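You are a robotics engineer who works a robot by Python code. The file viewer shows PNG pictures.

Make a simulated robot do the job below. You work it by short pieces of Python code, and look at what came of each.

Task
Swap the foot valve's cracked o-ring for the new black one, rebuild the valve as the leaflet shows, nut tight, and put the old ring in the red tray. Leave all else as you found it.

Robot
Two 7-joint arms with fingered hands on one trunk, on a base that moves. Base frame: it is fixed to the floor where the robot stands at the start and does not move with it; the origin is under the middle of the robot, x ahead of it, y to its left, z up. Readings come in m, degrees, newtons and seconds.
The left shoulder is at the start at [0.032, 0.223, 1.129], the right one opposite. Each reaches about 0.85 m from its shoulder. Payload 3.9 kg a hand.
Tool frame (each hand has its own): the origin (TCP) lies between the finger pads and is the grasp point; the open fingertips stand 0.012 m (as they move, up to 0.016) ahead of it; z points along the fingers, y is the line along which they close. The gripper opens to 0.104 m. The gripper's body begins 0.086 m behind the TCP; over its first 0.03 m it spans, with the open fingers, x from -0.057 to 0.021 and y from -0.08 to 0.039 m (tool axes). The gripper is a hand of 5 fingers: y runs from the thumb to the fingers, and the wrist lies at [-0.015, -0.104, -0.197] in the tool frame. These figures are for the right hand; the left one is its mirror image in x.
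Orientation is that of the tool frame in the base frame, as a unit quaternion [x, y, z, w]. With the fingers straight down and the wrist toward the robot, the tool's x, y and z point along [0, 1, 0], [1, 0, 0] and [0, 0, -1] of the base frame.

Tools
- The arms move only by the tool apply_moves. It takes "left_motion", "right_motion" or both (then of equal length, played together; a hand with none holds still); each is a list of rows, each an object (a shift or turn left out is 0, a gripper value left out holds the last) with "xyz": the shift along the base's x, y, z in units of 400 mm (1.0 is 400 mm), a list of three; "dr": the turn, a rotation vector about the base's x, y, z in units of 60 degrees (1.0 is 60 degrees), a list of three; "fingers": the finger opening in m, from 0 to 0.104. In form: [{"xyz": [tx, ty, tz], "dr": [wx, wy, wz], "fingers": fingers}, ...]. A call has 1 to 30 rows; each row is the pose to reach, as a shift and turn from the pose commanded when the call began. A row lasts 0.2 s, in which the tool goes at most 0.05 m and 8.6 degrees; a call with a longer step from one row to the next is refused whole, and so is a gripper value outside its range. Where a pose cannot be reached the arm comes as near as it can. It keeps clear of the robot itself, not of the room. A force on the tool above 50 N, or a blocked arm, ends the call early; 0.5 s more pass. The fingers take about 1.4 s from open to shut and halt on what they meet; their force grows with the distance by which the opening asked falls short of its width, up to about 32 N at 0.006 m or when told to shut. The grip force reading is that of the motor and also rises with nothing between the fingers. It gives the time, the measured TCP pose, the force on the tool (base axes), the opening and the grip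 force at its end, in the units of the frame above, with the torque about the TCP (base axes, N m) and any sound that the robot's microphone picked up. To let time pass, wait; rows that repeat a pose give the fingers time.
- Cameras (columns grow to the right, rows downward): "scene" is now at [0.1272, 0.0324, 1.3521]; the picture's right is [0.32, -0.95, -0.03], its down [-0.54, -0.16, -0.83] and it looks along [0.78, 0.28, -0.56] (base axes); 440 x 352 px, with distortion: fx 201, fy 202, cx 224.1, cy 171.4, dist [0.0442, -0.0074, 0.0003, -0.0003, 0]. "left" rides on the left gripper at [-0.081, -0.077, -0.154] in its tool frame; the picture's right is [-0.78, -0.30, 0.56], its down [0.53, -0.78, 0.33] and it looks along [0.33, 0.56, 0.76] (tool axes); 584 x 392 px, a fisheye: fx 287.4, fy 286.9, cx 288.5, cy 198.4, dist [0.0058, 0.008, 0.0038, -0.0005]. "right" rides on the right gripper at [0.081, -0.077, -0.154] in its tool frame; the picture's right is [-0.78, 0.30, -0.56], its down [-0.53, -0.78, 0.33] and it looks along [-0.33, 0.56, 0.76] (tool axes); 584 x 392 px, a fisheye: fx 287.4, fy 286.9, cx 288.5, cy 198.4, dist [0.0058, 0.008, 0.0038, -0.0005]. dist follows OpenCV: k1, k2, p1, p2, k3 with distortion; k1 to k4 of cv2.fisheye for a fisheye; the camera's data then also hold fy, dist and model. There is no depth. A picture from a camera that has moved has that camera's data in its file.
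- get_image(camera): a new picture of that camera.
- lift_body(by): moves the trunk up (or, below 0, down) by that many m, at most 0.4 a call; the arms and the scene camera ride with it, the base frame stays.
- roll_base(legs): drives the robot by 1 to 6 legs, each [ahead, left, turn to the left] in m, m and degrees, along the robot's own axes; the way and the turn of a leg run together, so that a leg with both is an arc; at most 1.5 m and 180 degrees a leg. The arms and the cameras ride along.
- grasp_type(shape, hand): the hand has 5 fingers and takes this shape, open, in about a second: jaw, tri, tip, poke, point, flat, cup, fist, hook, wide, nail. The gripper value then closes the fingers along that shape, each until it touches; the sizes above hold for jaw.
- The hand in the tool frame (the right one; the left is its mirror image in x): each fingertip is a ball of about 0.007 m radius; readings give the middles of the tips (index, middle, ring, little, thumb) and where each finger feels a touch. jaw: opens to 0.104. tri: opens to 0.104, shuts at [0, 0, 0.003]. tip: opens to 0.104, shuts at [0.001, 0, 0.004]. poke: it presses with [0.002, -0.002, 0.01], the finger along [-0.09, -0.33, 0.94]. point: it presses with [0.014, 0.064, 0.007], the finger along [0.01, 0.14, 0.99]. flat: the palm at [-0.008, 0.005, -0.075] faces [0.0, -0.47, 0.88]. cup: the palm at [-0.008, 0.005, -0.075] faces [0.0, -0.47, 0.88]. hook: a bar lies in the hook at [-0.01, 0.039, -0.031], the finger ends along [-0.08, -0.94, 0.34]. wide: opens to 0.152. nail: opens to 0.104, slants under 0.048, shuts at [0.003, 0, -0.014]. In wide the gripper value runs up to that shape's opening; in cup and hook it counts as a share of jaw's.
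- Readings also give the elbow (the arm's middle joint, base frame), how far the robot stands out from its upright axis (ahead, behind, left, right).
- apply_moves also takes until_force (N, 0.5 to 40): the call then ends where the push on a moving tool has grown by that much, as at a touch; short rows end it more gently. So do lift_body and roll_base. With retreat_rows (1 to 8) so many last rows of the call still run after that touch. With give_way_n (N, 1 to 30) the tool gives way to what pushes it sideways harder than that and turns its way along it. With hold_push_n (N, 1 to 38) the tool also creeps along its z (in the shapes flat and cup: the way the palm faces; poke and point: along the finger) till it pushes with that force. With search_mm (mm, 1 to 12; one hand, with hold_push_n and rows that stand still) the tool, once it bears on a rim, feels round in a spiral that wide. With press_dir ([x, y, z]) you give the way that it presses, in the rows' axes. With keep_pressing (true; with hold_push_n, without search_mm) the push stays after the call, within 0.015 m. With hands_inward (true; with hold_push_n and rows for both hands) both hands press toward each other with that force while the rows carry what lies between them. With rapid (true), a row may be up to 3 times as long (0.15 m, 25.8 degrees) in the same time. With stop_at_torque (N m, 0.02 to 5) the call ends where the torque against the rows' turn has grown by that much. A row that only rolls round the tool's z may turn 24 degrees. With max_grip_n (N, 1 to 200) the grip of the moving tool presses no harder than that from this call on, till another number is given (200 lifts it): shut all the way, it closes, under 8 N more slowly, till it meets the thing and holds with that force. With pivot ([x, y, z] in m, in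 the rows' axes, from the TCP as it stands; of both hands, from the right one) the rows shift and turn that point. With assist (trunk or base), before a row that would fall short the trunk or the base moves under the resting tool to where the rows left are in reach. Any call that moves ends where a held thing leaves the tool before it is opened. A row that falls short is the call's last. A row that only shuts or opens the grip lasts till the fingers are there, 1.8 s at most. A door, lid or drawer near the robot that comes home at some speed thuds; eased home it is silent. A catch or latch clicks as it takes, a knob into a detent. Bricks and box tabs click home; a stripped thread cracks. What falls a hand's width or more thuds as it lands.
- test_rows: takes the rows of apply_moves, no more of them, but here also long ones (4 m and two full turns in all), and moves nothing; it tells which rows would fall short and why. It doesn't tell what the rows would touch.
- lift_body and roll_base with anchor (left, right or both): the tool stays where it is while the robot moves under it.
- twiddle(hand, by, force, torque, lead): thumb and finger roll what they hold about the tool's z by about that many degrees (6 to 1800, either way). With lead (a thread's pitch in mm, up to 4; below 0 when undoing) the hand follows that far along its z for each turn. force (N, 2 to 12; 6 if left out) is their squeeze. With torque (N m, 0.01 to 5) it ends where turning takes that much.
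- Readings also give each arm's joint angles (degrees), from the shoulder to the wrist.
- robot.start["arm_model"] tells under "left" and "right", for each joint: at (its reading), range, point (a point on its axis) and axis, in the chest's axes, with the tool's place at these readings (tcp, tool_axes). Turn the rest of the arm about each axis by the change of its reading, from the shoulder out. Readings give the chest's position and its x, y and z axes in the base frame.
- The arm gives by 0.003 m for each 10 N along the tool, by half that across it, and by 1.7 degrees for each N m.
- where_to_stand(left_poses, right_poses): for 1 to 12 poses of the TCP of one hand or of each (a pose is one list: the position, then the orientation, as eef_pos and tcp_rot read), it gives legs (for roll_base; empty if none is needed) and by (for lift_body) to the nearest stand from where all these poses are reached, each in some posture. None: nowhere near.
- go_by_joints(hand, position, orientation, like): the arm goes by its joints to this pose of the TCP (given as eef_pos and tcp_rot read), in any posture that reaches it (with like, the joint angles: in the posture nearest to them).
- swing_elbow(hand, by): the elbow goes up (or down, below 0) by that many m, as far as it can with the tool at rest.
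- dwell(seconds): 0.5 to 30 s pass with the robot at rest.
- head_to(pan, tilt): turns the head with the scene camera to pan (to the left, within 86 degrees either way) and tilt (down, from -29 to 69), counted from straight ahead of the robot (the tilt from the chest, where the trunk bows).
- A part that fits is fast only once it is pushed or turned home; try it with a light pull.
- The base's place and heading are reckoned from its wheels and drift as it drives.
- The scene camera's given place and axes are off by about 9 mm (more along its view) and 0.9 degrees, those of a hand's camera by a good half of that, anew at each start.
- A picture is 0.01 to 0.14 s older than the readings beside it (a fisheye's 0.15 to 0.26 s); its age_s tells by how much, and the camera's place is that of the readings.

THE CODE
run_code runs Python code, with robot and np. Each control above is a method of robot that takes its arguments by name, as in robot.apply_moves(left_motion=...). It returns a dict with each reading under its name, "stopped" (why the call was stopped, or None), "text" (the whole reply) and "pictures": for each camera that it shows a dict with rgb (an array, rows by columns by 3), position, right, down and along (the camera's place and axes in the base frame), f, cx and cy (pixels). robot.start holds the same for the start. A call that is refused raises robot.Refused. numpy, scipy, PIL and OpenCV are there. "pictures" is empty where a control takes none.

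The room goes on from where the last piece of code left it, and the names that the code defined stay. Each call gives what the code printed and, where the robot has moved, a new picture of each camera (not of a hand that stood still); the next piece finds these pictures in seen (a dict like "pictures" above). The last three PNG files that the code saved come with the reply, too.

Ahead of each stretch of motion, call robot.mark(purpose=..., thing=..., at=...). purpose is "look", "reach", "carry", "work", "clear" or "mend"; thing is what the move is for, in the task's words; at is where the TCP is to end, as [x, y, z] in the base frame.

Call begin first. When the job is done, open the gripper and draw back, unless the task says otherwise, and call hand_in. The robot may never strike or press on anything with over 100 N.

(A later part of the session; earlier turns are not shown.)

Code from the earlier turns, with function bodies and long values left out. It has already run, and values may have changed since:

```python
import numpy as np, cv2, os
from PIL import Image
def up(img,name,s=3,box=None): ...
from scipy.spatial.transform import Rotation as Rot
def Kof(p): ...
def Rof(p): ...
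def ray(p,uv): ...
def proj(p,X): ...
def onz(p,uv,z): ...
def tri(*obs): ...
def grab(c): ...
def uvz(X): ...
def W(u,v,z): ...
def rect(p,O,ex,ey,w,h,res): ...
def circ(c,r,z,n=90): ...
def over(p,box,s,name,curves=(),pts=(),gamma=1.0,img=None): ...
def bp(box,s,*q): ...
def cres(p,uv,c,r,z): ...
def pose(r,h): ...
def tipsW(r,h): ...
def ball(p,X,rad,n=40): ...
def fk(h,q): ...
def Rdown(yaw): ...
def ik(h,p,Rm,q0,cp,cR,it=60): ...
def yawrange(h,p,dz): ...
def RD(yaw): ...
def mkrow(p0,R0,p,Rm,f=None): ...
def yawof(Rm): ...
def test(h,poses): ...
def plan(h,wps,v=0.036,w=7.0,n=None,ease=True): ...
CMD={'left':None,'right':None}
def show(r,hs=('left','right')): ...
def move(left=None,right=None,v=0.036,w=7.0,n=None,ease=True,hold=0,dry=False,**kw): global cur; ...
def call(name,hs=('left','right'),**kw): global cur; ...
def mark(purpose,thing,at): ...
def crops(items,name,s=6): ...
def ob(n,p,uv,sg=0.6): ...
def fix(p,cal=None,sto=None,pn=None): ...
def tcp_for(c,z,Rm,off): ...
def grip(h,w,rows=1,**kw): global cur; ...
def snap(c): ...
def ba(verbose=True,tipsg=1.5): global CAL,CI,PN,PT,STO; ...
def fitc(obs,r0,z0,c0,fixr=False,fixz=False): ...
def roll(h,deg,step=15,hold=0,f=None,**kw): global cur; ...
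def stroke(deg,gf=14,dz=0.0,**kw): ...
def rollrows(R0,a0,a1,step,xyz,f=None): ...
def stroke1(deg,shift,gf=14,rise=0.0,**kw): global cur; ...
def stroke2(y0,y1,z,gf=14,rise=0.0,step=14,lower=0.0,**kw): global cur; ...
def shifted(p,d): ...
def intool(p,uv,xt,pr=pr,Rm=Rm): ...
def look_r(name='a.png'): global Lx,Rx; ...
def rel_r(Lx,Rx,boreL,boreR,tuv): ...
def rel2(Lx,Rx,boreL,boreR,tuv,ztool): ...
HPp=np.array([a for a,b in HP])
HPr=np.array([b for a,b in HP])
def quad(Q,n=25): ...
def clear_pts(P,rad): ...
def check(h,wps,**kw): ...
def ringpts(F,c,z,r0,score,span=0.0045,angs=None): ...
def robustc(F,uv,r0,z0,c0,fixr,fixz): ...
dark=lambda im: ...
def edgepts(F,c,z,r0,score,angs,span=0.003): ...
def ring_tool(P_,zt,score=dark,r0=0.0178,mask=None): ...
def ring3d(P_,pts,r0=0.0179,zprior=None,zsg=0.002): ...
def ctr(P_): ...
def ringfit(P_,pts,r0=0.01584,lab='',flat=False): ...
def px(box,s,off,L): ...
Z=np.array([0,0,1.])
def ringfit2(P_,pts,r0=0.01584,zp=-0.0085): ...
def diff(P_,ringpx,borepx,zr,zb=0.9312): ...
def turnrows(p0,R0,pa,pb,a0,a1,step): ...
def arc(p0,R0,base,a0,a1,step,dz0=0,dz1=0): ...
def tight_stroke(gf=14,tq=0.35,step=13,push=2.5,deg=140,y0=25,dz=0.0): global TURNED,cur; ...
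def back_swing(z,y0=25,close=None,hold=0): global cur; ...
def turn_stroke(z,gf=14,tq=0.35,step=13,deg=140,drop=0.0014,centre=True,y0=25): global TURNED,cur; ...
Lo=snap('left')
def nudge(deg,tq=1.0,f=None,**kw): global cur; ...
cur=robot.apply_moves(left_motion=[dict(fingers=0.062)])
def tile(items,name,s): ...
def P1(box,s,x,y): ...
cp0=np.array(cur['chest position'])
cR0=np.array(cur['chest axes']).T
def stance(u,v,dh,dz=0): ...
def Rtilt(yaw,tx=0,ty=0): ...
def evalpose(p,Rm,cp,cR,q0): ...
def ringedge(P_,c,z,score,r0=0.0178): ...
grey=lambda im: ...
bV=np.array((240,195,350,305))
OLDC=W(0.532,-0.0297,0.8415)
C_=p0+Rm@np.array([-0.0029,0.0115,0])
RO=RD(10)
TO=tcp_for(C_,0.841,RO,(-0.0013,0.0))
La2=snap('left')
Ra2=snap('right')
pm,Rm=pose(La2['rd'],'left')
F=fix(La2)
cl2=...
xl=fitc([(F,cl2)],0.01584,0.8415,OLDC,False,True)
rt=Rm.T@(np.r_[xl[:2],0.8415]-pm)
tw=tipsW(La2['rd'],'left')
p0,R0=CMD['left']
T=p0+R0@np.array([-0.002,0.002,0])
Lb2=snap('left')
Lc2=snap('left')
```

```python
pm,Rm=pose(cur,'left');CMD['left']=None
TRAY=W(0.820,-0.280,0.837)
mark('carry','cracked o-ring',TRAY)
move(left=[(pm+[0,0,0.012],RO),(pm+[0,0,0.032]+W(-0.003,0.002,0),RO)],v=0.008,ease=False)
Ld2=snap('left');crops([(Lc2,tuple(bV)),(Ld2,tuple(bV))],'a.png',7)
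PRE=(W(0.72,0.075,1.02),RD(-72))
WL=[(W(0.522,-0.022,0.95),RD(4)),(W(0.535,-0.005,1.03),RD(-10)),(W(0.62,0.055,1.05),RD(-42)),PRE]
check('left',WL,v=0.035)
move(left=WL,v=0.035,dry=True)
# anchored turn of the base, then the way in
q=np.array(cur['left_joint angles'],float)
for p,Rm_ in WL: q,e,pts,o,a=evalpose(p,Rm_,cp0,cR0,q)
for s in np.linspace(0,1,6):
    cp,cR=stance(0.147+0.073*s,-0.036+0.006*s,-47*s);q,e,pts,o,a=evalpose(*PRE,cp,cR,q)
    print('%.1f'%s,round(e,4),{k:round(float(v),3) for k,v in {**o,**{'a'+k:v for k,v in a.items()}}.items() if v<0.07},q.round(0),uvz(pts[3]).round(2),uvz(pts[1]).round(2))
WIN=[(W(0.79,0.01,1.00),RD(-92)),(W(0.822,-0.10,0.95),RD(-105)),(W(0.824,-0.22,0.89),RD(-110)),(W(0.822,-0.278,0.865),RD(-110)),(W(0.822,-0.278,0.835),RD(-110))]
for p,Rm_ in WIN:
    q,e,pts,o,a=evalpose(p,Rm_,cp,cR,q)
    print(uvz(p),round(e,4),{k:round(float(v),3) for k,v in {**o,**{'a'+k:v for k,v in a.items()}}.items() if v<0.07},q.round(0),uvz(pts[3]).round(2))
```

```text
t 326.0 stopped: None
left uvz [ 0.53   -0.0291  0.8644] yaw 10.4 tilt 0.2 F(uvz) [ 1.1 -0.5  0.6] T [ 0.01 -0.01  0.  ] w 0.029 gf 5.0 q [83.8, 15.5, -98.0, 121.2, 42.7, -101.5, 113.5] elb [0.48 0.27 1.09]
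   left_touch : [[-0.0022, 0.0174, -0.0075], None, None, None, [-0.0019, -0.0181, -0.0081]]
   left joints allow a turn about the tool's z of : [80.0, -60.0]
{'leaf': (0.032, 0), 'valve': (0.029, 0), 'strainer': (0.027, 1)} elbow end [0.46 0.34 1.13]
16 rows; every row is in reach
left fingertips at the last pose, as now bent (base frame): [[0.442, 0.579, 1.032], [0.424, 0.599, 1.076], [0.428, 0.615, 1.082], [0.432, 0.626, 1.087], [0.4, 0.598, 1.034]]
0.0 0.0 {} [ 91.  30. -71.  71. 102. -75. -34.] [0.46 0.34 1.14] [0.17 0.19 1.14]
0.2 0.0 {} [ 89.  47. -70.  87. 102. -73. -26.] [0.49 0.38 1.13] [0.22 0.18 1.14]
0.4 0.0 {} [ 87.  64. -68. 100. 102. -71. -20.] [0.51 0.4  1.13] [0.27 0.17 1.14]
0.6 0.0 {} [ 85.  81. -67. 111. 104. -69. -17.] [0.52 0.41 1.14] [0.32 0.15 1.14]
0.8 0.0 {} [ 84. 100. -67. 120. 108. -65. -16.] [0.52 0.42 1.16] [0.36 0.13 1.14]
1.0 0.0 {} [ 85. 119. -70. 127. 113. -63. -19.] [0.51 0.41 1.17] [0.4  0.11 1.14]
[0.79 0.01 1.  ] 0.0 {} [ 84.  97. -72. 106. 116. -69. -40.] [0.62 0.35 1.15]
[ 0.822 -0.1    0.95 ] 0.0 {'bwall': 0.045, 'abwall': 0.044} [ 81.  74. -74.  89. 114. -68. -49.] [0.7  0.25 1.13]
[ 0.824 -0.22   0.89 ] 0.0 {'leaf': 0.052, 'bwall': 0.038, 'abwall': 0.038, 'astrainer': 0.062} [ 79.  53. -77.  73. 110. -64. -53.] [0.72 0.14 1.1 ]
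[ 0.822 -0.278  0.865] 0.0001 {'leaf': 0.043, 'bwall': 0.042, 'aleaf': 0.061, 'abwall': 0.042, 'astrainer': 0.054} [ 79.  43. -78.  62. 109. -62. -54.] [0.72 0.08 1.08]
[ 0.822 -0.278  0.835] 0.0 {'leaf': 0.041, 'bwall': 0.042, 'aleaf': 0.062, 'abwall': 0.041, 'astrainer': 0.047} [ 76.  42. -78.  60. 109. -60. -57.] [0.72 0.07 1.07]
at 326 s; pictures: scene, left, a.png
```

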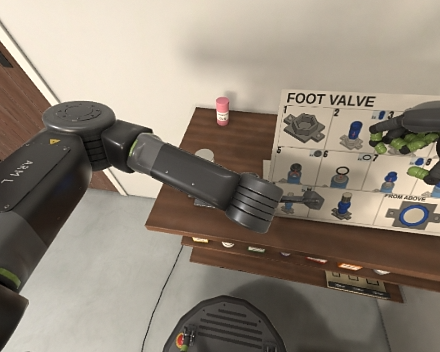

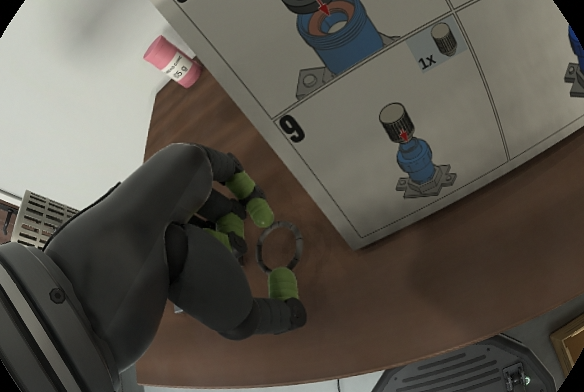

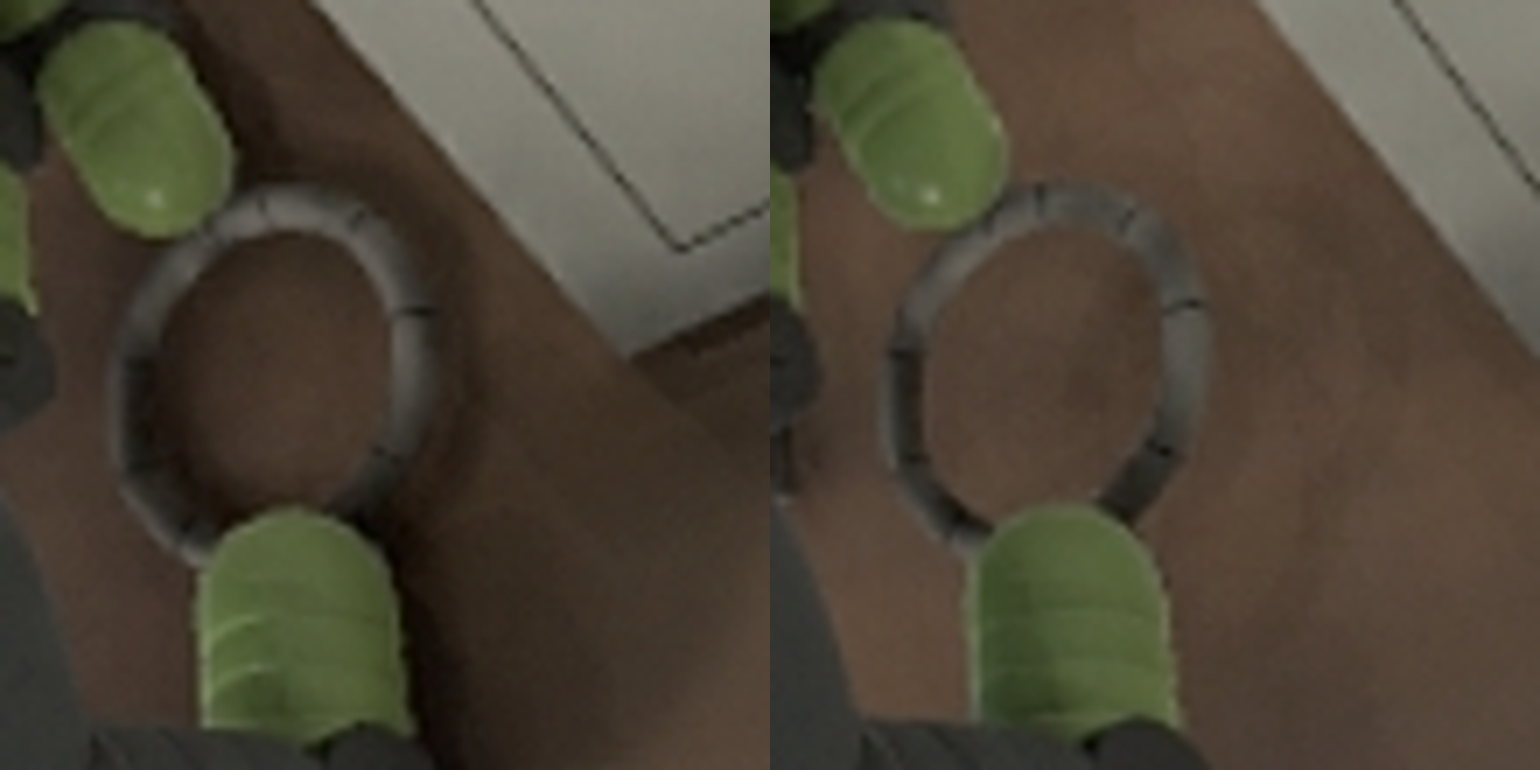

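```python
def topdown(P_,z,u0=-0.45,u1=0.6,v0=-0.7,v1=0.5,res=0.0015):
    F=fix(P_);us=np.arange(u1,u0,-res);vs=np.arange(v1,v0,-res);UU,VV=np.meshgrid(us,vs,indexing='ij')
    X=UU[...,None]*W(1,0,0)+VV[...,None]*W(0,1,0)+Z*z;X=X.reshape(-1,3)
    q=proj(F,X).astype(np.float32);bad=((X-F['position'])@F['along']<0.05);q[bad]=-10
    im=cv2.remap(P_['rgb'],q[:,0].reshape(UU.shape),q[:,1].reshape(UU.shape),cv2.INTER_LINEAR)
    for u in np.arange(-0.4,0.6,0.1):cv2.line(im,(0,int((u1-u)/res)),(im.shape[1],int((u1-u)/res)),(255,255,0) if abs(u)>0.01 else (255,0,0),1)
    for v in np.arange(-0.6,0.5,0.1):cv2.line(im,(int((v1-v)/res),0),(int((v1-v)/res),im.shape[0]),(255,255,0) if abs(v)>0.01 else (255,0,0),1)
    return im
Image.fromarray(np.hstack([topdown(Lo,0.0),topdown(Lo,0.2)])).save('a.png')
up(Lo['rgb'],'b.png',4,(330,0,584,392))
for dz in (0,0.03,0.06):
  for st_ in ((0.222,-0.036,-45),(0.23,-0.036,-40),(0.23,-0.036,-50)):
    cp,cR=stance(*st_,dz);q,e,pts,o,a=evalpose(*WIN[-1],cp,cR,np.array([79,43,-78,62,109,-62,-54.]))
    print(dz,st_,round(e,4),{k:round(float(v),3) for k,v in {**o,**{'a'+k:v for k,v in a.items()}}.items() if v<0.12},q.round(0),uvz(pts[3]).round(2))
```

```text
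0 (0.222, -0.036, -45) 0.0 {'leaf': 0.041, 'bwall': 0.042, 'aleaf': 0.06, 'abwall': 0.041, 'avalve': 0.107, 'apink': 0.119, 'astrainer': 0.047} [ 76.  40. -78.  59. 109. -61. -58.] [0.72 0.07 1.07]
0 (0.23, -0.036, -40) 0.0 {'leaf': 0.041, 'bwall': 0.042, 'aleaf': 0.053, 'abwall': 0.041, 'avalve': 0.104, 'astrainer': 0.045} [ 78.  31. -79.  54. 109. -62. -59.] [0.71 0.07 1.07]
0 (0.23, -0.036, -50) 0.0001 {'leaf': 0.041, 'bwall': 0.042, 'aleaf': 0.076, 'abwall': 0.042, 'avalve': 0.118, 'apink': 0.106, 'astrainer': 0.049} [ 75.  49. -78.  69. 109. -57. -53.] [0.74 0.08 1.07]
0.03 (0.222, -0.036, -45) 0.0001 {'leaf': 0.041, 'bwall': 0.042, 'aleaf': 0.051, 'abwall': 0.042, 'astrainer': 0.065} [ 74.  38. -78.  56. 110. -59. -61.] [0.71 0.07 1.09]
0.03 (0.23, -0.036, -40) 0.0 {'leaf': 0.041, 'bwall': 0.042, 'aleaf': 0.044, 'abwall': 0.041, 'astrainer': 0.06} [ 75.  30. -79.  51. 109. -60. -62.] [0.7  0.06 1.08]
0.03 (0.23, -0.036, -50) 0.0001 {'leaf': 0.041, 'bwall': 0.042, 'aleaf': 0.069, 'abwall': 0.042, 'apink': 0.118, 'astrainer': 0.072} [ 72.  48. -78.  66. 109. -55. -56.] [0.73 0.08 1.09]
0.06 (0.222, -0.036, -45) 0.0 {'leaf': 0.041, 'bwall': 0.042, 'aleaf': 0.041, 'abwall': 0.041, 'astrainer': 0.081} [ 71.  36. -78.  53. 110. -57. -64.] [0.71 0.06 1.1 ]
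0.06 (0.23, -0.036, -40) 0.0 {'leaf': 0.041, 'bwall': 0.042, 'aleaf': 0.033, 'abwall': 0.041, 'astrainer': 0.076} [ 72.  28. -79.  47. 110. -59. -66.] [0.7  0.05 1.1 ]
0.06 (0.23, -0.036, -50) 0.0 {'leaf': 0.041, 'bwall': 0.042, 'aleaf': 0.061, 'abwall': 0.041, 'astrainer': 0.095} [ 69.  46. -78.  63. 110. -53. -59.] [0.73 0.07 1.11]
at 326 s; pictures: a.png, b.png
```

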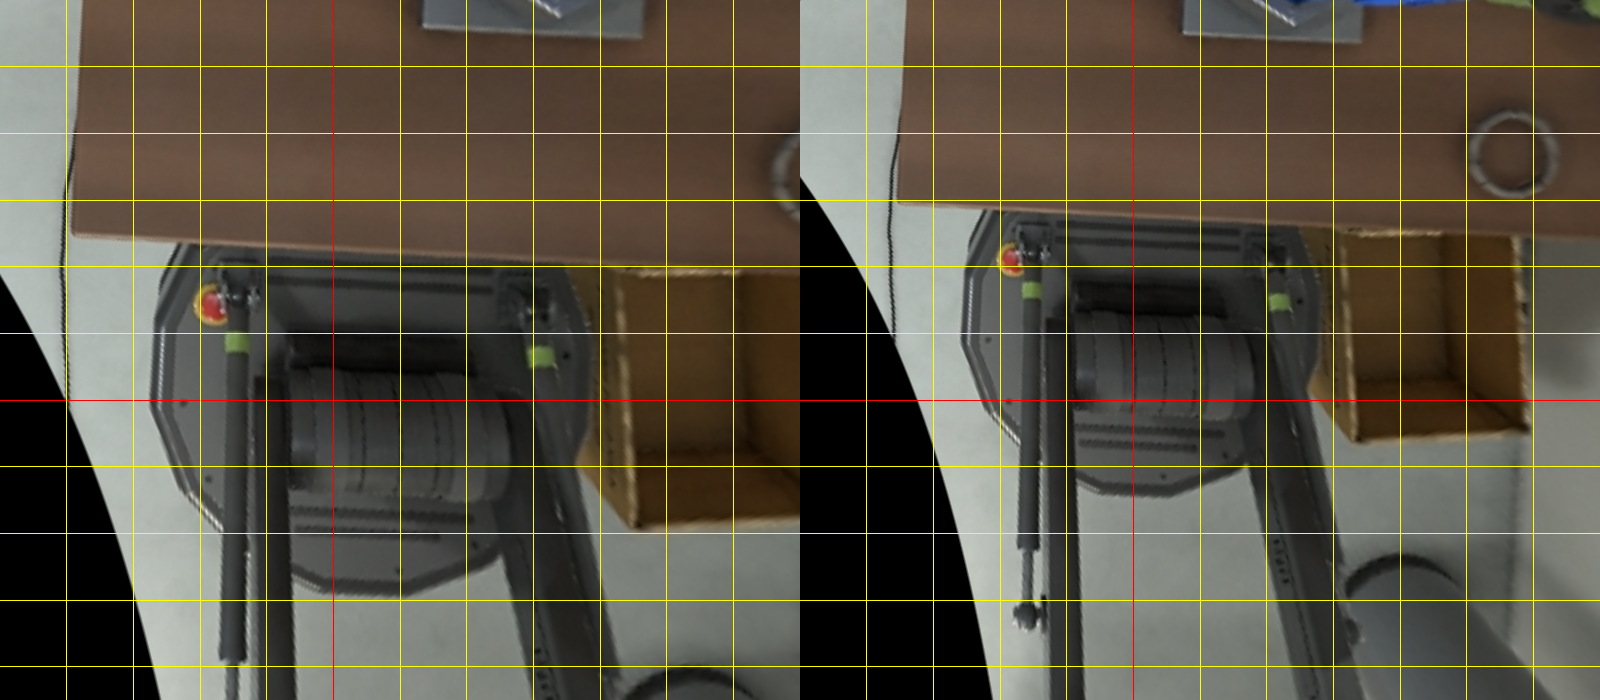

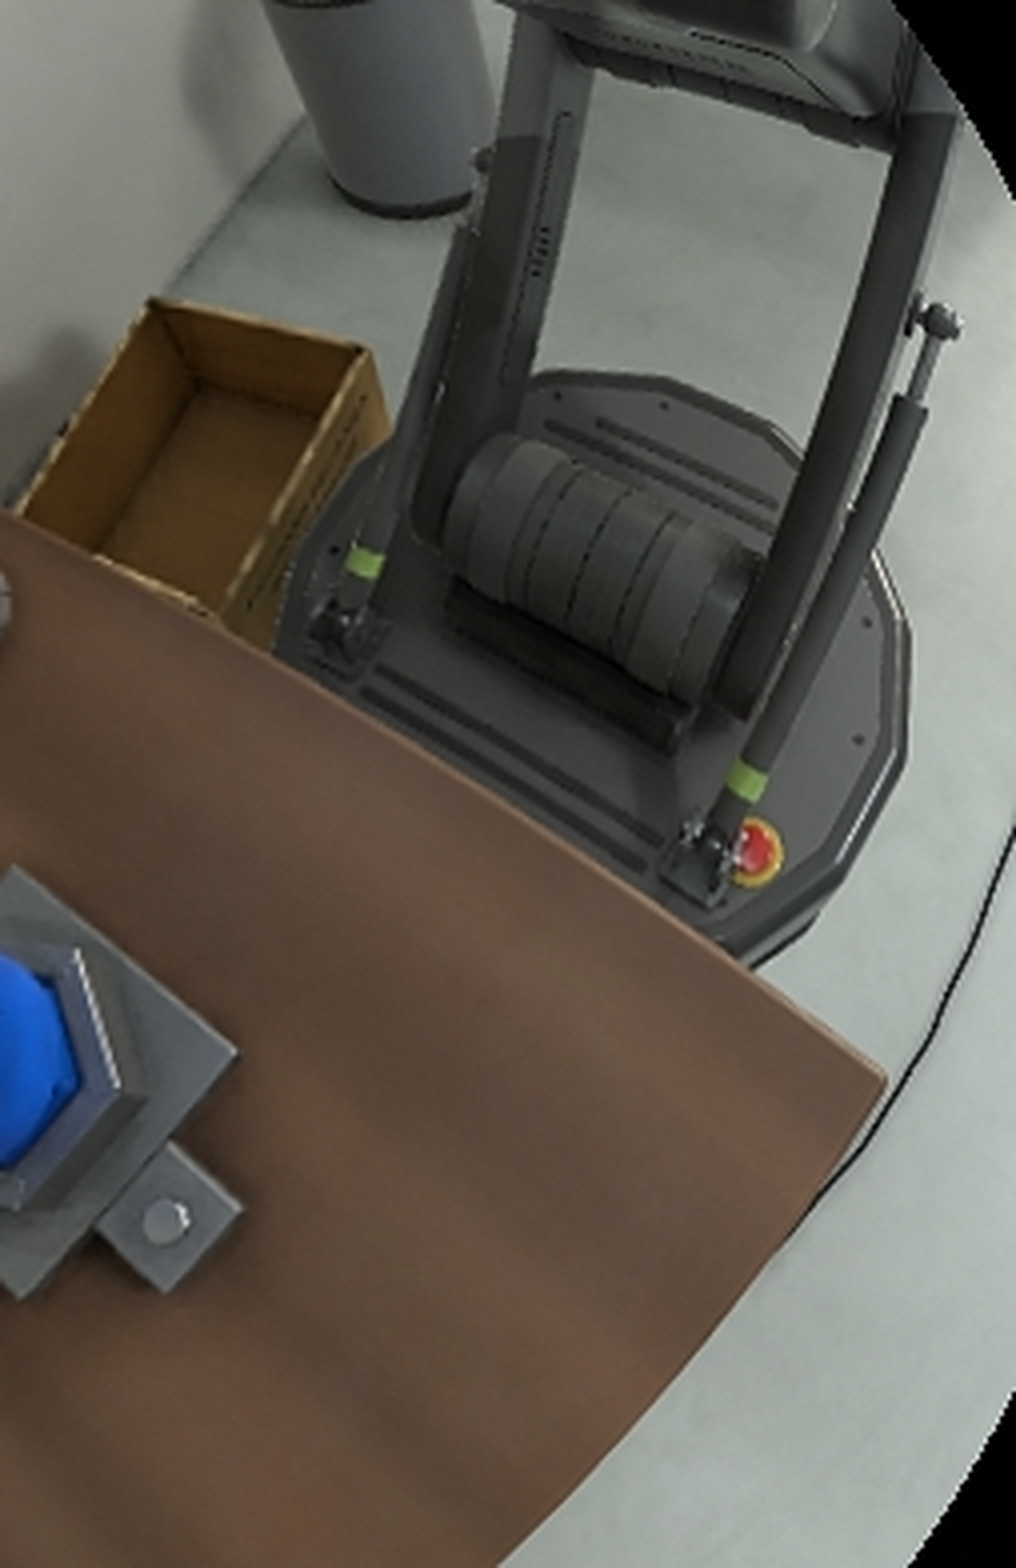

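```python
call('lift_body',by=0.04)
if not cur['stopped']:
    check('left',WL,v=0.035)
    move(left=WL,v=0.035)
print(uvz(cur['chest position']),cur['stands out'])
```

```text
t 327.1 stopped: None
left uvz [ 0.5306 -0.0286  0.9038] yaw 10.1 tilt 0.3 F(uvz) [ 0.3 -0.3 -1. ] T [0.01 0.01 0.03] w 0.029 gf 3.1 q [55.1, 13.9, -73.1, 119.8, 20.2, -115.0, 86.9] elb [0.42 0.26 1.  ]
right uvz [ 0.5444 -0.2561  1.0928] yaw 40.4 tilt 0.0 F(uvz) [-0.2 -0.7  0.3] T [-0.01  0.    0.01] w 0.04 gf 0.0 q [68.6, 66.1, -40.0, 124.7, -91.7, 83.2, -164.2] elb [ 0.32 -0.55  1.14]
   left_touch : [[-0.0022, 0.0167, -0.0068], None, None, None, [-0.0018, -0.0185, -0.0081]]
{'leaf': (0.036, 0), 'valve': (0.044, 0), 'strainer': (0.027, 0)} elbow end [0.45 0.32 1.12]
t 330.6 stopped: None
left uvz [0.7209 0.0749 1.0195] yaw -71.8 tilt 0.1 F(uvz) [0.5 0.8 0.5] T [-0.01  0.02 -0.02] w 0.0291 gf 2.9 q [80.0, 27.6, -61.5, 69.8, 93.1, -77.1, -35.5] elb [0.45 0.33 1.13]
   left_touch : [[-0.0023, 0.0173, -0.0082], None, None, None, [-0.0028, -0.0194, -0.0068]]
   left joints allow a turn about the tool's z of : [50.0, -180.0]
[ 0.1296 -0.0367  1.1875] [0.641, 0.366, 0.438, 0.596]
at 331 s; pictures: scene, right, left
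```

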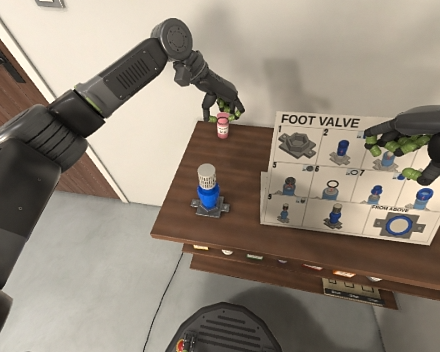

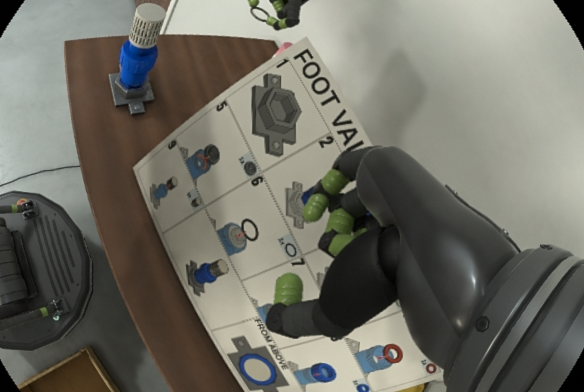

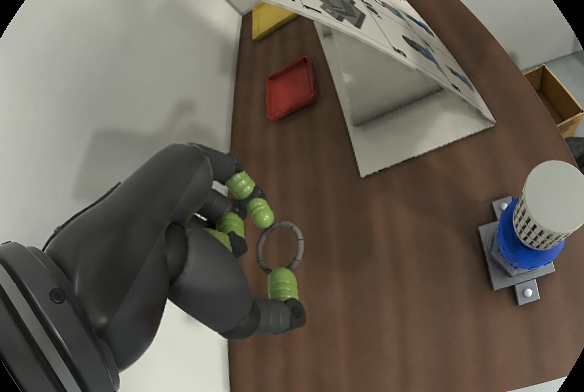

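```python
Le2=snap('left');Se2=snap('scene')
over(Le2,(240,40,340,135),10,'a.png',gamma=0.6)
call('roll_base',legs=[[0.0785,0.034,-50]],anchor='left')
print(cur['robot x, y, heading'],uvz(np.r_[cur['robot x, y, heading'][:2],0]),uvz(cur['chest position']),cur['stands out'])
Lf2=snap('left');over(Lf2,(240,40,340,135),10,'b.png',gamma=0.6)
```

```text
t 337.9 stopped: None
left uvz [0.7186 0.0804 1.0203] yaw -71.8 tilt 0.3 F(uvz) [-1.4 -0.1  0.5] T [ 0.01 -0.01  0.  ] w 0.0291 gf 3.4 q [66.2, 128.2, -71.2, 129.9, 118.4, -45.0, -29.0] elb [0.5  0.4  1.27]
right uvz [ 0.32   -0.4802  1.093 ] yaw -9.4 tilt 0.0 F(uvz) [ 0.5 -0.2  0.2] T [-0.01 -0.01  0.01] w 0.04 gf 0.2 q [67.6, 65.7, -38.7, 124.6, -91.8, 83.8, -164.4] elb [-0.04 -0.5   1.14]
   left_touch : [[-0.0028, 0.0175, -0.0085], None, None, None, [-0.0017, -0.0191, -0.0073]]
[0.1806, 0.1479, -0.2] [ 0.2306 -0.0365  0.    ] [ 0.217  -0.0196  1.1873] [0.446, 0.368, 0.561, 0.594]
at 338 s; pictures: scene, right, left, a.png, b.png
```

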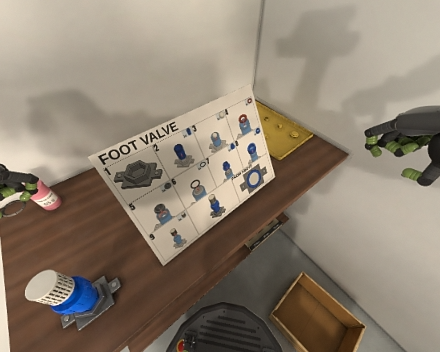

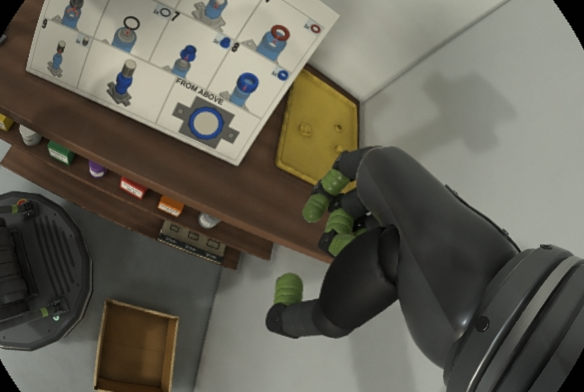

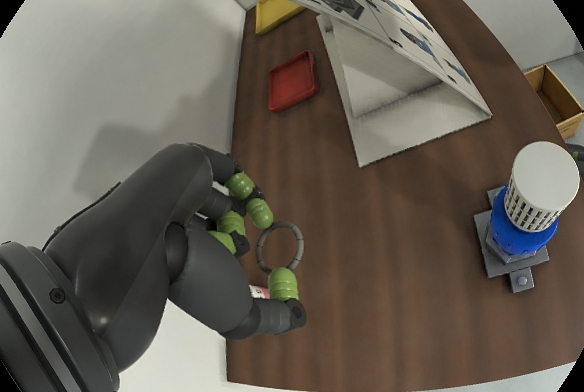

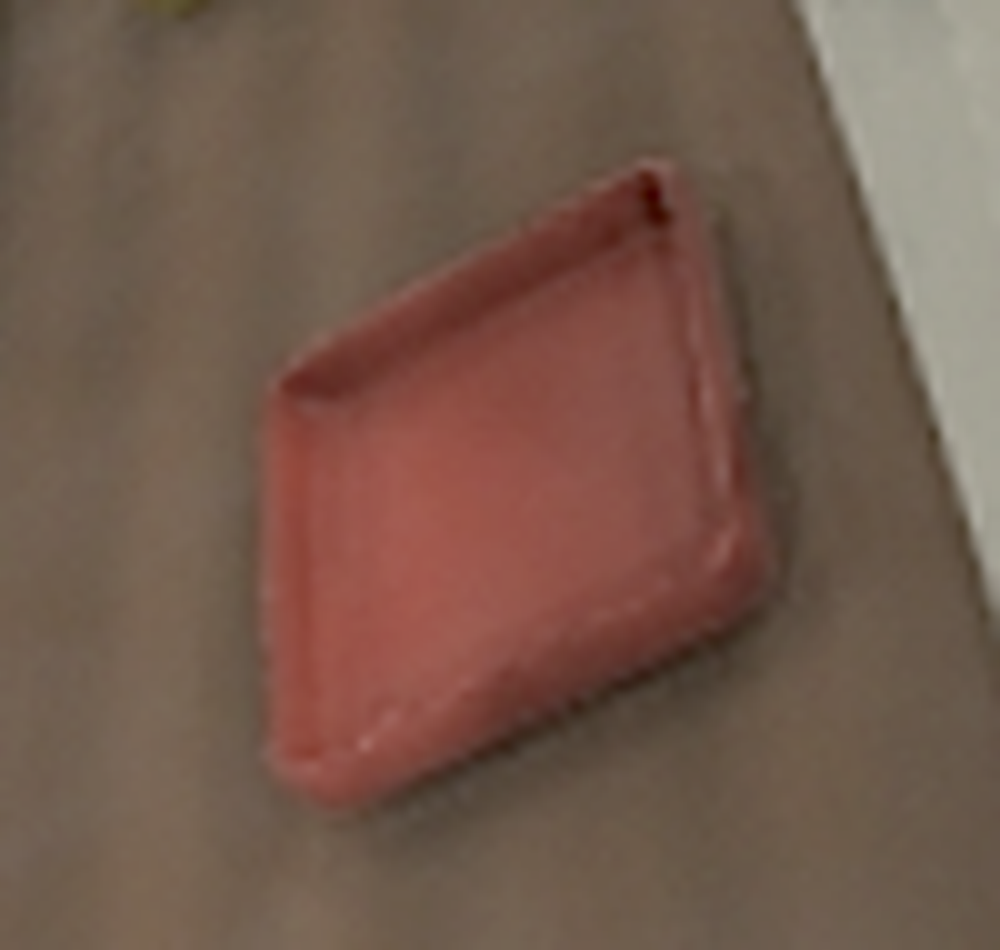

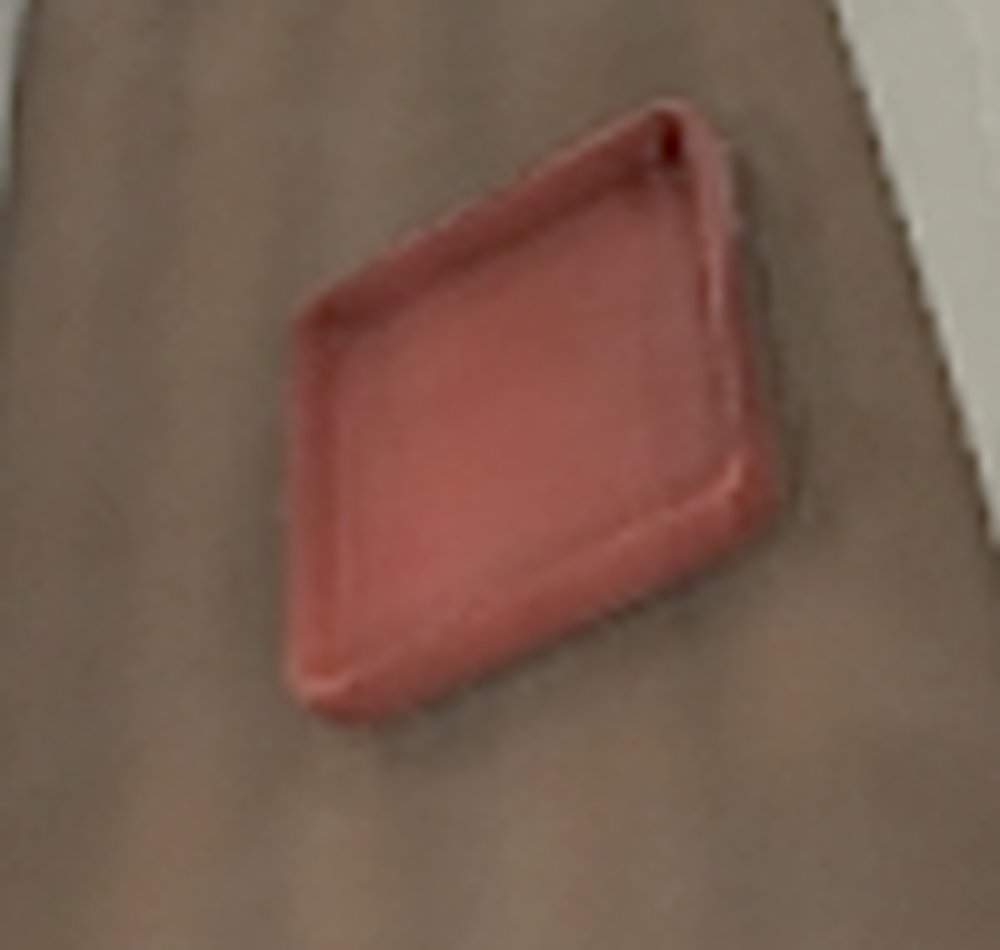

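```python
bq=np.array((240,40))
lmA=[(px(bq,10,(0,0),[(268,765),(738,548),(665,160),(275,385)]),0.853)]
lmB=[(px(bq,10,(0,0),[(290,685),(748,470),(680,102),(297,318)]),0.853)]
g1=cv2.cvtColor(Le2['rgb'],cv2.COLOR_RGB2GRAY);g2=cv2.cvtColor(Lf2['rgb'],cv2.COLOR_RGB2GRAY)
A_=np.float32([[361,177],[495,125],[528,293],[536,297],[492,291]]).reshape(-1,1,2)
A_=cv2.cornerSubPix(g1,A_[:2].copy(),(3,3),(-1,-1),(3,30,0.01));B_=cv2.cornerSubPix(g2,np.float32([[360,166],[491,117]]).reshape(-1,1,2),(3,3),(-1,-1),(3,30,0.01))
lmA.append((A_.reshape(-1,2).astype(float),0.842));lmB.append((B_.reshape(-1,2).astype(float),0.842))
lmA.append((np.array([[528.,292.7]]),0.848));lmB.append((np.array([[522.,280.7]]),0.848))
XA=np.vstack([onz(fix(Le2),q,z) for q,z in lmA]);XB=np.vstack([onz(fix(Lf2),q,z) for q,z in lmB])
for a,b in zip(XA,XB):print(uvz(a).round(3),uvz(b).round(3),(uvz(b)-uvz(a)).round(3))
ca,cb=XA.mean(0),XB.mean(0);H_=(XB-cb)[:,:2].T@(XA-ca)[:,:2];th=np.arctan2(H_[0,1]-H_[1,0],H_[0,0]+H_[1,1]);print('rot',np.degrees(th))
crops([(Le2,(460,170,584,320)),(Lf2,(460,170,584,320))],'a.png',6)
```

```text
[ 0.86  -0.232  0.853] [ 0.854 -0.247  0.853] [-0.005 -0.015  0.   ]
[ 0.76  -0.229  0.853] [ 0.755 -0.243  0.853] [-0.005 -0.015  0.   ]
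[ 0.763 -0.343  0.853] [ 0.758 -0.358  0.853] [-0.006 -0.014  0.   ]
[ 0.858 -0.339  0.853] [ 0.852 -0.355  0.853] [-0.006 -0.017  0.   ]
[ 0.711 -0.054  0.842] [ 0.71  -0.067  0.842] [-0.    -0.013  0.   ]
[ 0.521 -0.066  0.842] [ 0.517 -0.078  0.842] [-0.004 -0.012  0.   ]
[0.547 0.132 0.848] [0.55  0.122 0.848] [ 0.003 -0.01   0.   ]
rot 0.9481744383984136
at 338 s; pictures: a.png
```

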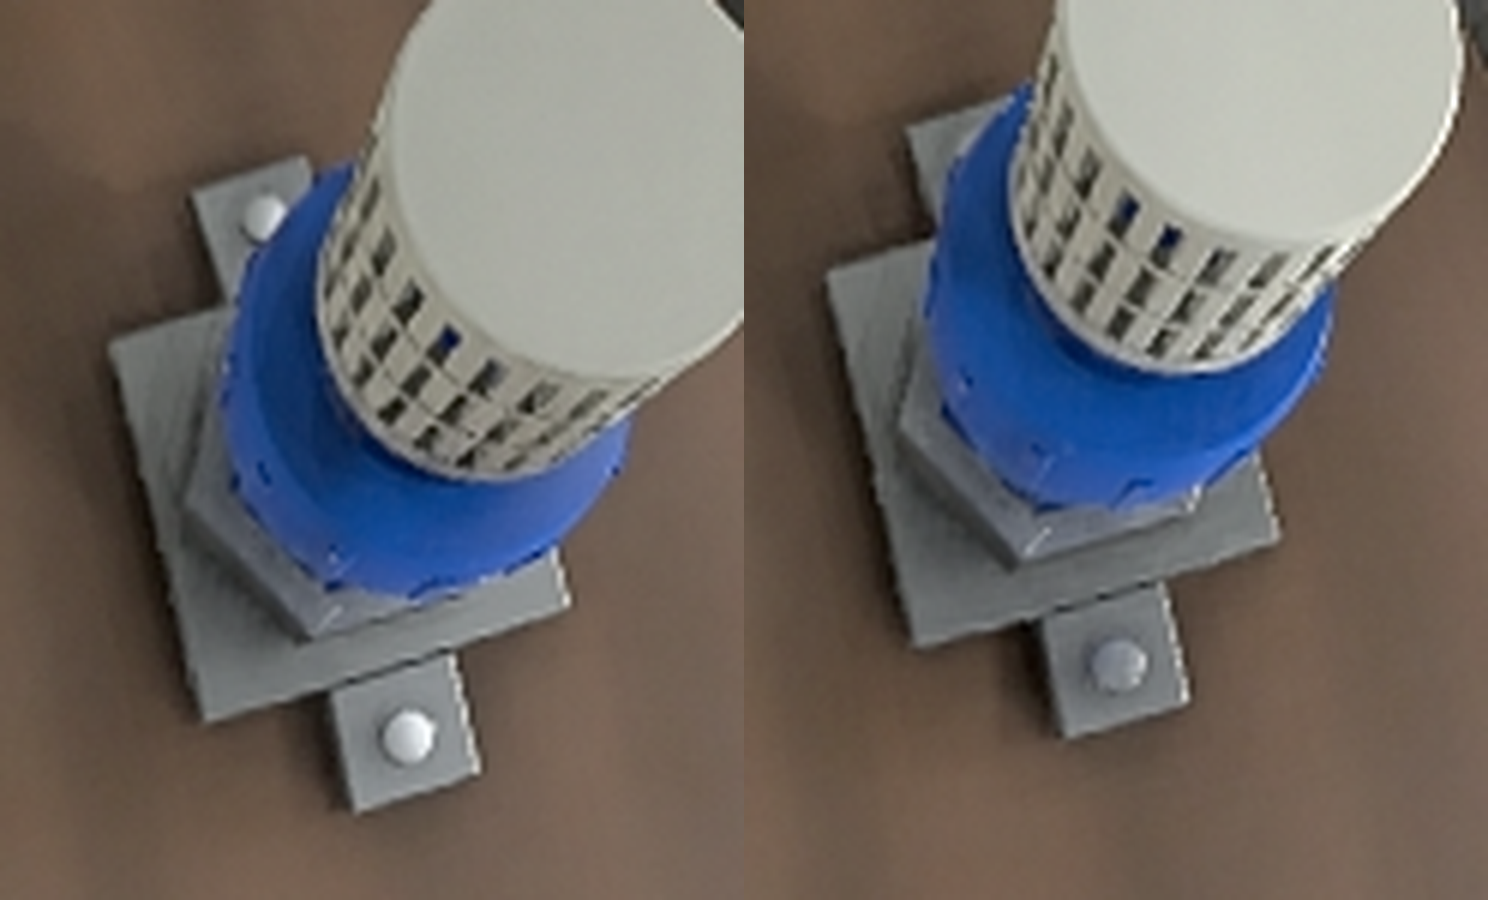

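```python
Qd=Rot.from_rotvec(Z*th).as_matrix();ca2=ca*[1,1,0];cb2=cb*[1,1,0]
def toTrue(P): return (np.asarray(P)-cb2)@Qd.T+ca2
def W2(u,v,z): return Qd.T@(W(u,v,z)-ca2)+cb2
if 'clear_pts0' not in globals(): clear_pts0=clear_pts
def clear_pts(P,rad): return clear_pts0(toTrue(P),rad)
CMD['left']=None
WIN2=[(W2(0.785,0.015,1.005),RD(-91)),(W2(0.818,-0.10,0.955),RD(-105)),(W2(0.820,-0.215,0.905),RD(-110)),(W2(0.818,-0.279,0.880),RD(-110))]
check('left',WIN2+[(W2(0.818,-0.279,0.835),RD(-110))],v=0.03)
move(left=WIN2+[(W2(0.818,-0.279,0.835),RD(-110))],v=0.03,dry=True)
cpn=np.array(cur['chest position']);cRn=np.array(cur['chest axes']).T;q=np.array(cur['left_joint angles'],float)
for p,Rm_ in WIN2+[(W2(0.818,-0.279,0.835),RD(-110))]:
    q,e,pts,o,a=evalpose(p,Rm_,cpn,cRn,q)
    print(uvz(p),round(e,4),{k:round(float(v),3) for k,v in {**o,**{'a'+k:v for k,v in a.items()}}.items() if v<0.1},q.round(0),uvz(pts[3]).round(2))
# how the clearance depends on the elbow's place at the last pose
S_,Wp=pts[1],pts[5];ax=(Wp-S_)/np.linalg.norm(Wp-S_)
for ang in (-60,-40,-20,0,20,40,60):
    E=S_+Rot.from_rotvec(ax*np.radians(ang)).apply(pts[3]-S_);a=clear_pts(np.r_[np.linspace(E,Wp,12),np.linspace(S_,E,12)],0.055)
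    print(ang,uvz(E).round(2),{k:round(float(v),3) for k,v in a.items() if v<0.1})
```

```text
{'leaf': (0.035, 18), 'bwall': (0.044, 13), 'arm-leaf': (0.059, 16), 'arm-bwall': (0.043, 13)} elbow end [0.72 0.06 1.08]
19 rows; every row is in reach
left fingertips at the last pose, as now bent (base frame): [[0.772, 0.39, 0.849], [0.77, 0.417, 0.889], [0.783, 0.427, 0.897], [0.793, 0.433, 0.902], [0.751, 0.43, 0.85]]
[0.7846 0.0001 1.005 ] 0.0001 {'pink': 0.1} [ 64. 102. -64. 111. 118. -57. -41.] [0.62 0.35 1.22]
[ 0.8156 -0.1154  0.955 ] 0.0001 {'leaf': 0.075, 'bwall': 0.05, 'abwall': 0.05} [ 63.  76. -61.  93. 110. -64. -48.] [0.7  0.24 1.15]
[ 0.8157 -0.2305  0.905 ] 0.0 {'leaf': 0.049, 'bwall': 0.043, 'aleaf': 0.089, 'abwall': 0.043, 'astrainer': 0.088} [ 66.  55. -64.  76. 102. -65. -50.] [0.73 0.13 1.1 ]
[ 0.8127 -0.2944  0.88  ] 0.0002 {'leaf': 0.038, 'bwall': 0.047, 'aleaf': 0.057, 'abwall': 0.047, 'astrainer': 0.076} [ 67.  43. -66.  64.  99. -63. -51.] [0.72 0.07 1.09]
[ 0.8127 -0.2944  0.835 ] 0.0 {'leaf': 0.035, 'bwall': 0.047, 'aleaf': 0.058, 'abwall': 0.047, 'astrainer': 0.061} [ 64.  41. -66.  60. 100. -60. -56.] [0.71 0.06 1.07]
-60 [ 0.64 -0.01  0.98] {'leaf': 0.017, 'bwall': 0.047, 'valve': 0.033, 'strainer': -0.011}
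-40 [0.67 0.03 1.  ] {'leaf': 0.042, 'bwall': 0.047, 'valve': 0.049, 'strainer': -0.002}
-20 [0.69 0.05 1.03] {'leaf': 0.056, 'bwall': 0.047, 'valve': 0.082, 'strainer': 0.026}
0 [0.71 0.06 1.07] {'leaf': 0.057, 'bwall': 0.047, 'strainer': 0.058}
20 [0.73 0.06 1.12] {'leaf': 0.056, 'bwall': 0.047, 'strainer': 0.089}
40 [0.73 0.04 1.16] {'leaf': 0.054, 'bwall': 0.047}
60 [0.72 0.01 1.2 ] {'leaf': 0.053, 'bwall': 0.047}
at 338 s; pictures: scene
```

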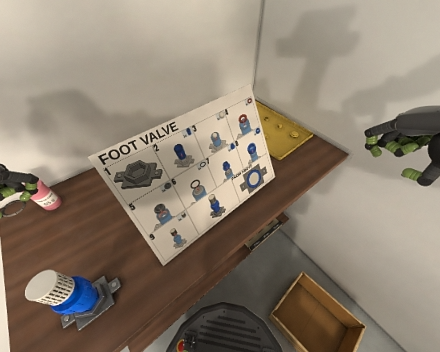

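```python
mark('carry','cracked o-ring',W2(0.818,-0.279,0.837))
move(left=WIN2[:2]+[(W2(0.820,-0.16,0.93),RD(-108))],v=0.028)
print(uvz(cur['chest position']))
def armclear():
    cpn=np.array(cur['chest position']);cRn=np.array(cur['chest axes']).T
    t,Rc,pts,axs=fk('left',np.array(cur['left_joint angles'],float));pts=pts@cRn.T+cpn
    p,Rm=pose(cur,'left')
    a=clear_pts(np.r_[np.linspace(pts[3],pts[5],12),np.linspace(pts[1],pts[3],12)],0.055);o=clear_pts((HPp*[-1,1,1])@Rm.T+p,HPr)
    print('arm',{k:round(float(v),3) for k,v in a.items() if v<0.12},'hand',{k:round(float(v),3) for k,v in o.items() if v<0.1})
armclear()
check('left',WIN2[2:]+[(W2(0.818,-0.279,0.835),RD(-110))],v=0.02)
Lg3=snap('left')
```

```text
t 341.6 stopped: None
left uvz [ 0.8185 -0.1786  0.9283] yaw -107.9 tilt 0.3 F(uvz) [-0.1  0.3  0.6] T [-0.03  0.    0.02] w 0.0291 gf 3.0 q [65.4, 64.9, -64.0, 85.5, 105.3, -64.1, -47.7] elb [0.72 0.18 1.13]
   left_touch : [[-0.0021, 0.0175, -0.0066], None, None, None, [-0.0017, -0.0189, -0.0066]]
   left joints allow a turn about the tool's z of : [130.0, -200.0]
[ 0.2194 -0.0195  1.1876]
arm {'leaf': 0.113, 'bwall': 0.046, 'strainer': 0.105} hand {'leaf': 0.067, 'bwall': 0.044}
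{'leaf': (0.035, 10), 'bwall': (0.043, 3), 'arm-bwall': (0.043, 2)} elbow end [0.72 0.06 1.07]
at 342 s; pictures: scene, left
```

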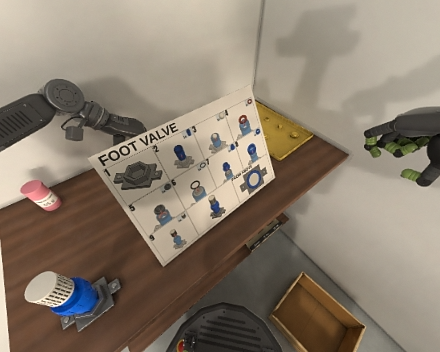

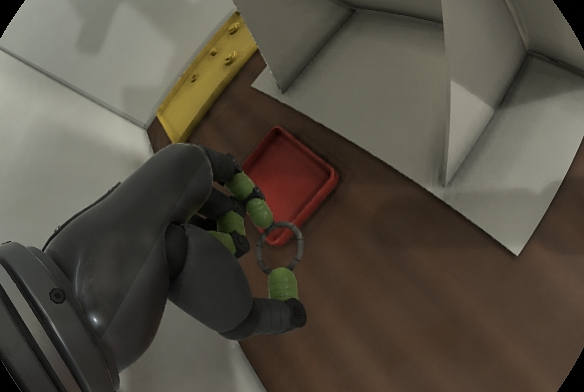

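```python
F=fix(Lg3)
cs=np.array([onz(F,np.array(q,float),0.853) for q in ((277,126.5),(338,173),(272,243))])
print([uvz(c).round(3) for c in cs]);TC=(cs[0]+cs[2])/2
# diagonal: far corner on the leaflet side and near corner on the wall side
print('centre',uvz(TC))
RT_=RD(-110)
TT=np.r_[TC[:2],0]+W(0.006,0.004,0)
WW=[(W2(0.820,-0.235,0.895),RT_),(TT+Z*0.862,RT_)]
check('left',WW+[(TT+Z*0.835,RT_)],v=0.02)
if np.linalg.norm(uvz(TC)[:2]-[0.805,-0.30])<0.012:
    move(left=WW,v=0.02)
    armclear()
    Lh3=snap('left');over(Lh3,(200,150,380,330),6,'a.png',gamma=0.7)
```

```text
[array([ 0.754, -0.353,  0.853]), array([ 0.752, -0.238,  0.853]), array([ 0.849, -0.243,  0.853])]
centre [ 0.8015 -0.2983  0.853 ]
{'leaf': (0.03, 9), 'bwall': (0.043, 3), 'arm-bwall': (0.043, 3)} elbow end [0.72 0.06 1.07]
t 343.8 stopped: None
left uvz [ 0.8086 -0.2971  0.861 ] yaw -110.1 tilt 0.0 F(uvz) [-0.4 -0.4  0. ] T [ 0.01 -0.02  0.  ] w 0.0291 gf 2.7 q [65.6, 42.6, -66.1, 64.3, 98.8, -61.1, -51.7] elb [0.72 0.06 1.08]
   left_touch : [[-0.0017, 0.017, -0.0069], None, None, None, [-0.0028, -0.0192, -0.0066]]
   left joints allow a turn about the tool's z of : [40.0, -190.0]
arm {'leaf': 0.057, 'bwall': 0.051, 'strainer': 0.068} hand {'leaf': 0.033, 'bwall': 0.051}
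at 344 s; pictures: scene, left, a.png
```

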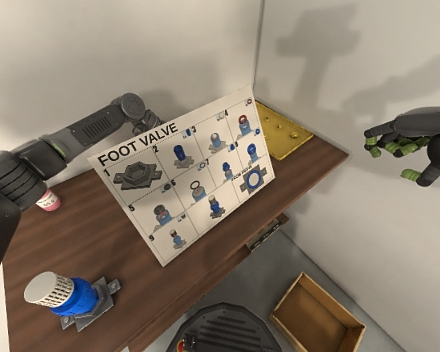

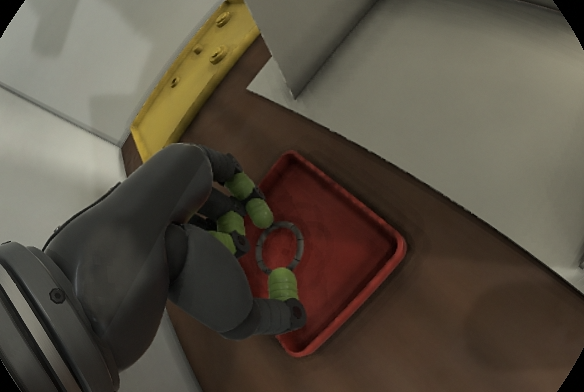

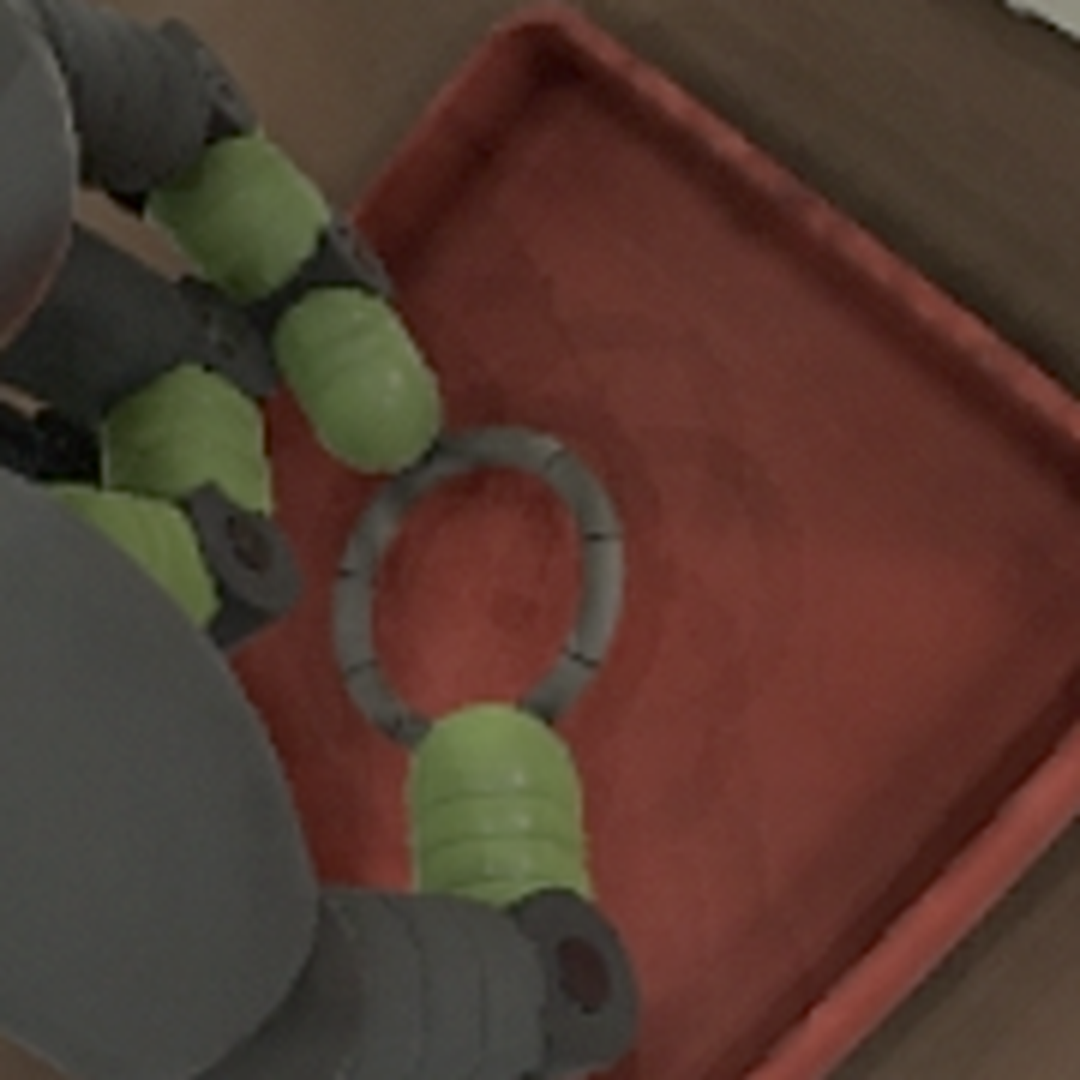

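```python
p0,R0=CMD['left']
T=p0+W(0,-0.002,0)
move(left=[(np.r_[T[:2],0.848],R0)],v=0.007)
move(left=[(np.r_[T[:2],0.830],R0)],v=0.003,ease=False,until_force=2.0)
armclear()
Li3=snap('left');over(Li3,(200,150,380,330),6,'a.png',gamma=0.7)
```

```text
t 344.7 stopped: None
left uvz [ 0.8108 -0.2988  0.8468] yaw -110.1 tilt 0.0 F(uvz) [-0.3 -0.4 -0.1] T [ 0.02 -0.02  0.02] w 0.0291 gf 3.2 q [65.8, 41.8, -68.3, 62.5, 100.4, -59.3, -53.3] elb [0.72 0.06 1.08]
   left_touch : [[-0.0022, 0.0171, -0.0066], None, None, None, [-0.0019, -0.0186, -0.0075]]
   left joints allow a turn about the tool's z of : [40.0, -180.0]
t 346.4 stopped: stopped in row 6 (left hand): the force on the tool changed by as much as was asked; the commanded pose now lies on the row's line, as far along as the tool got
left uvz [ 0.8101 -0.3004  0.8385] yaw -110.1 tilt 0.0 F(uvz) [-0.  -0.1  0.9] T [0.01 0.02 0.02] w 0.0298 gf 2.6 q [64.8, 41.4, -68.0, 61.8, 100.2, -58.7, -54.1] elb [0.72 0.06 1.08]
   left_touch : [[-0.0018, 0.0172, -0.008], None, None, None, [-0.002, -0.0187, -0.0081]]
   left joints allow a turn about the tool's z of : [40.0, -180.0]
   stopped in row 6 (left hand) : the force on the tool changed by as much as was asked; the commanded pose now lies on the row's line, as far along as the tool got
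arm {'leaf': 0.057, 'bwall': 0.051, 'strainer': 0.062} hand {'leaf': 0.032, 'bwall': 0.05}
at 346 s; pictures: scene, left, a.png
```

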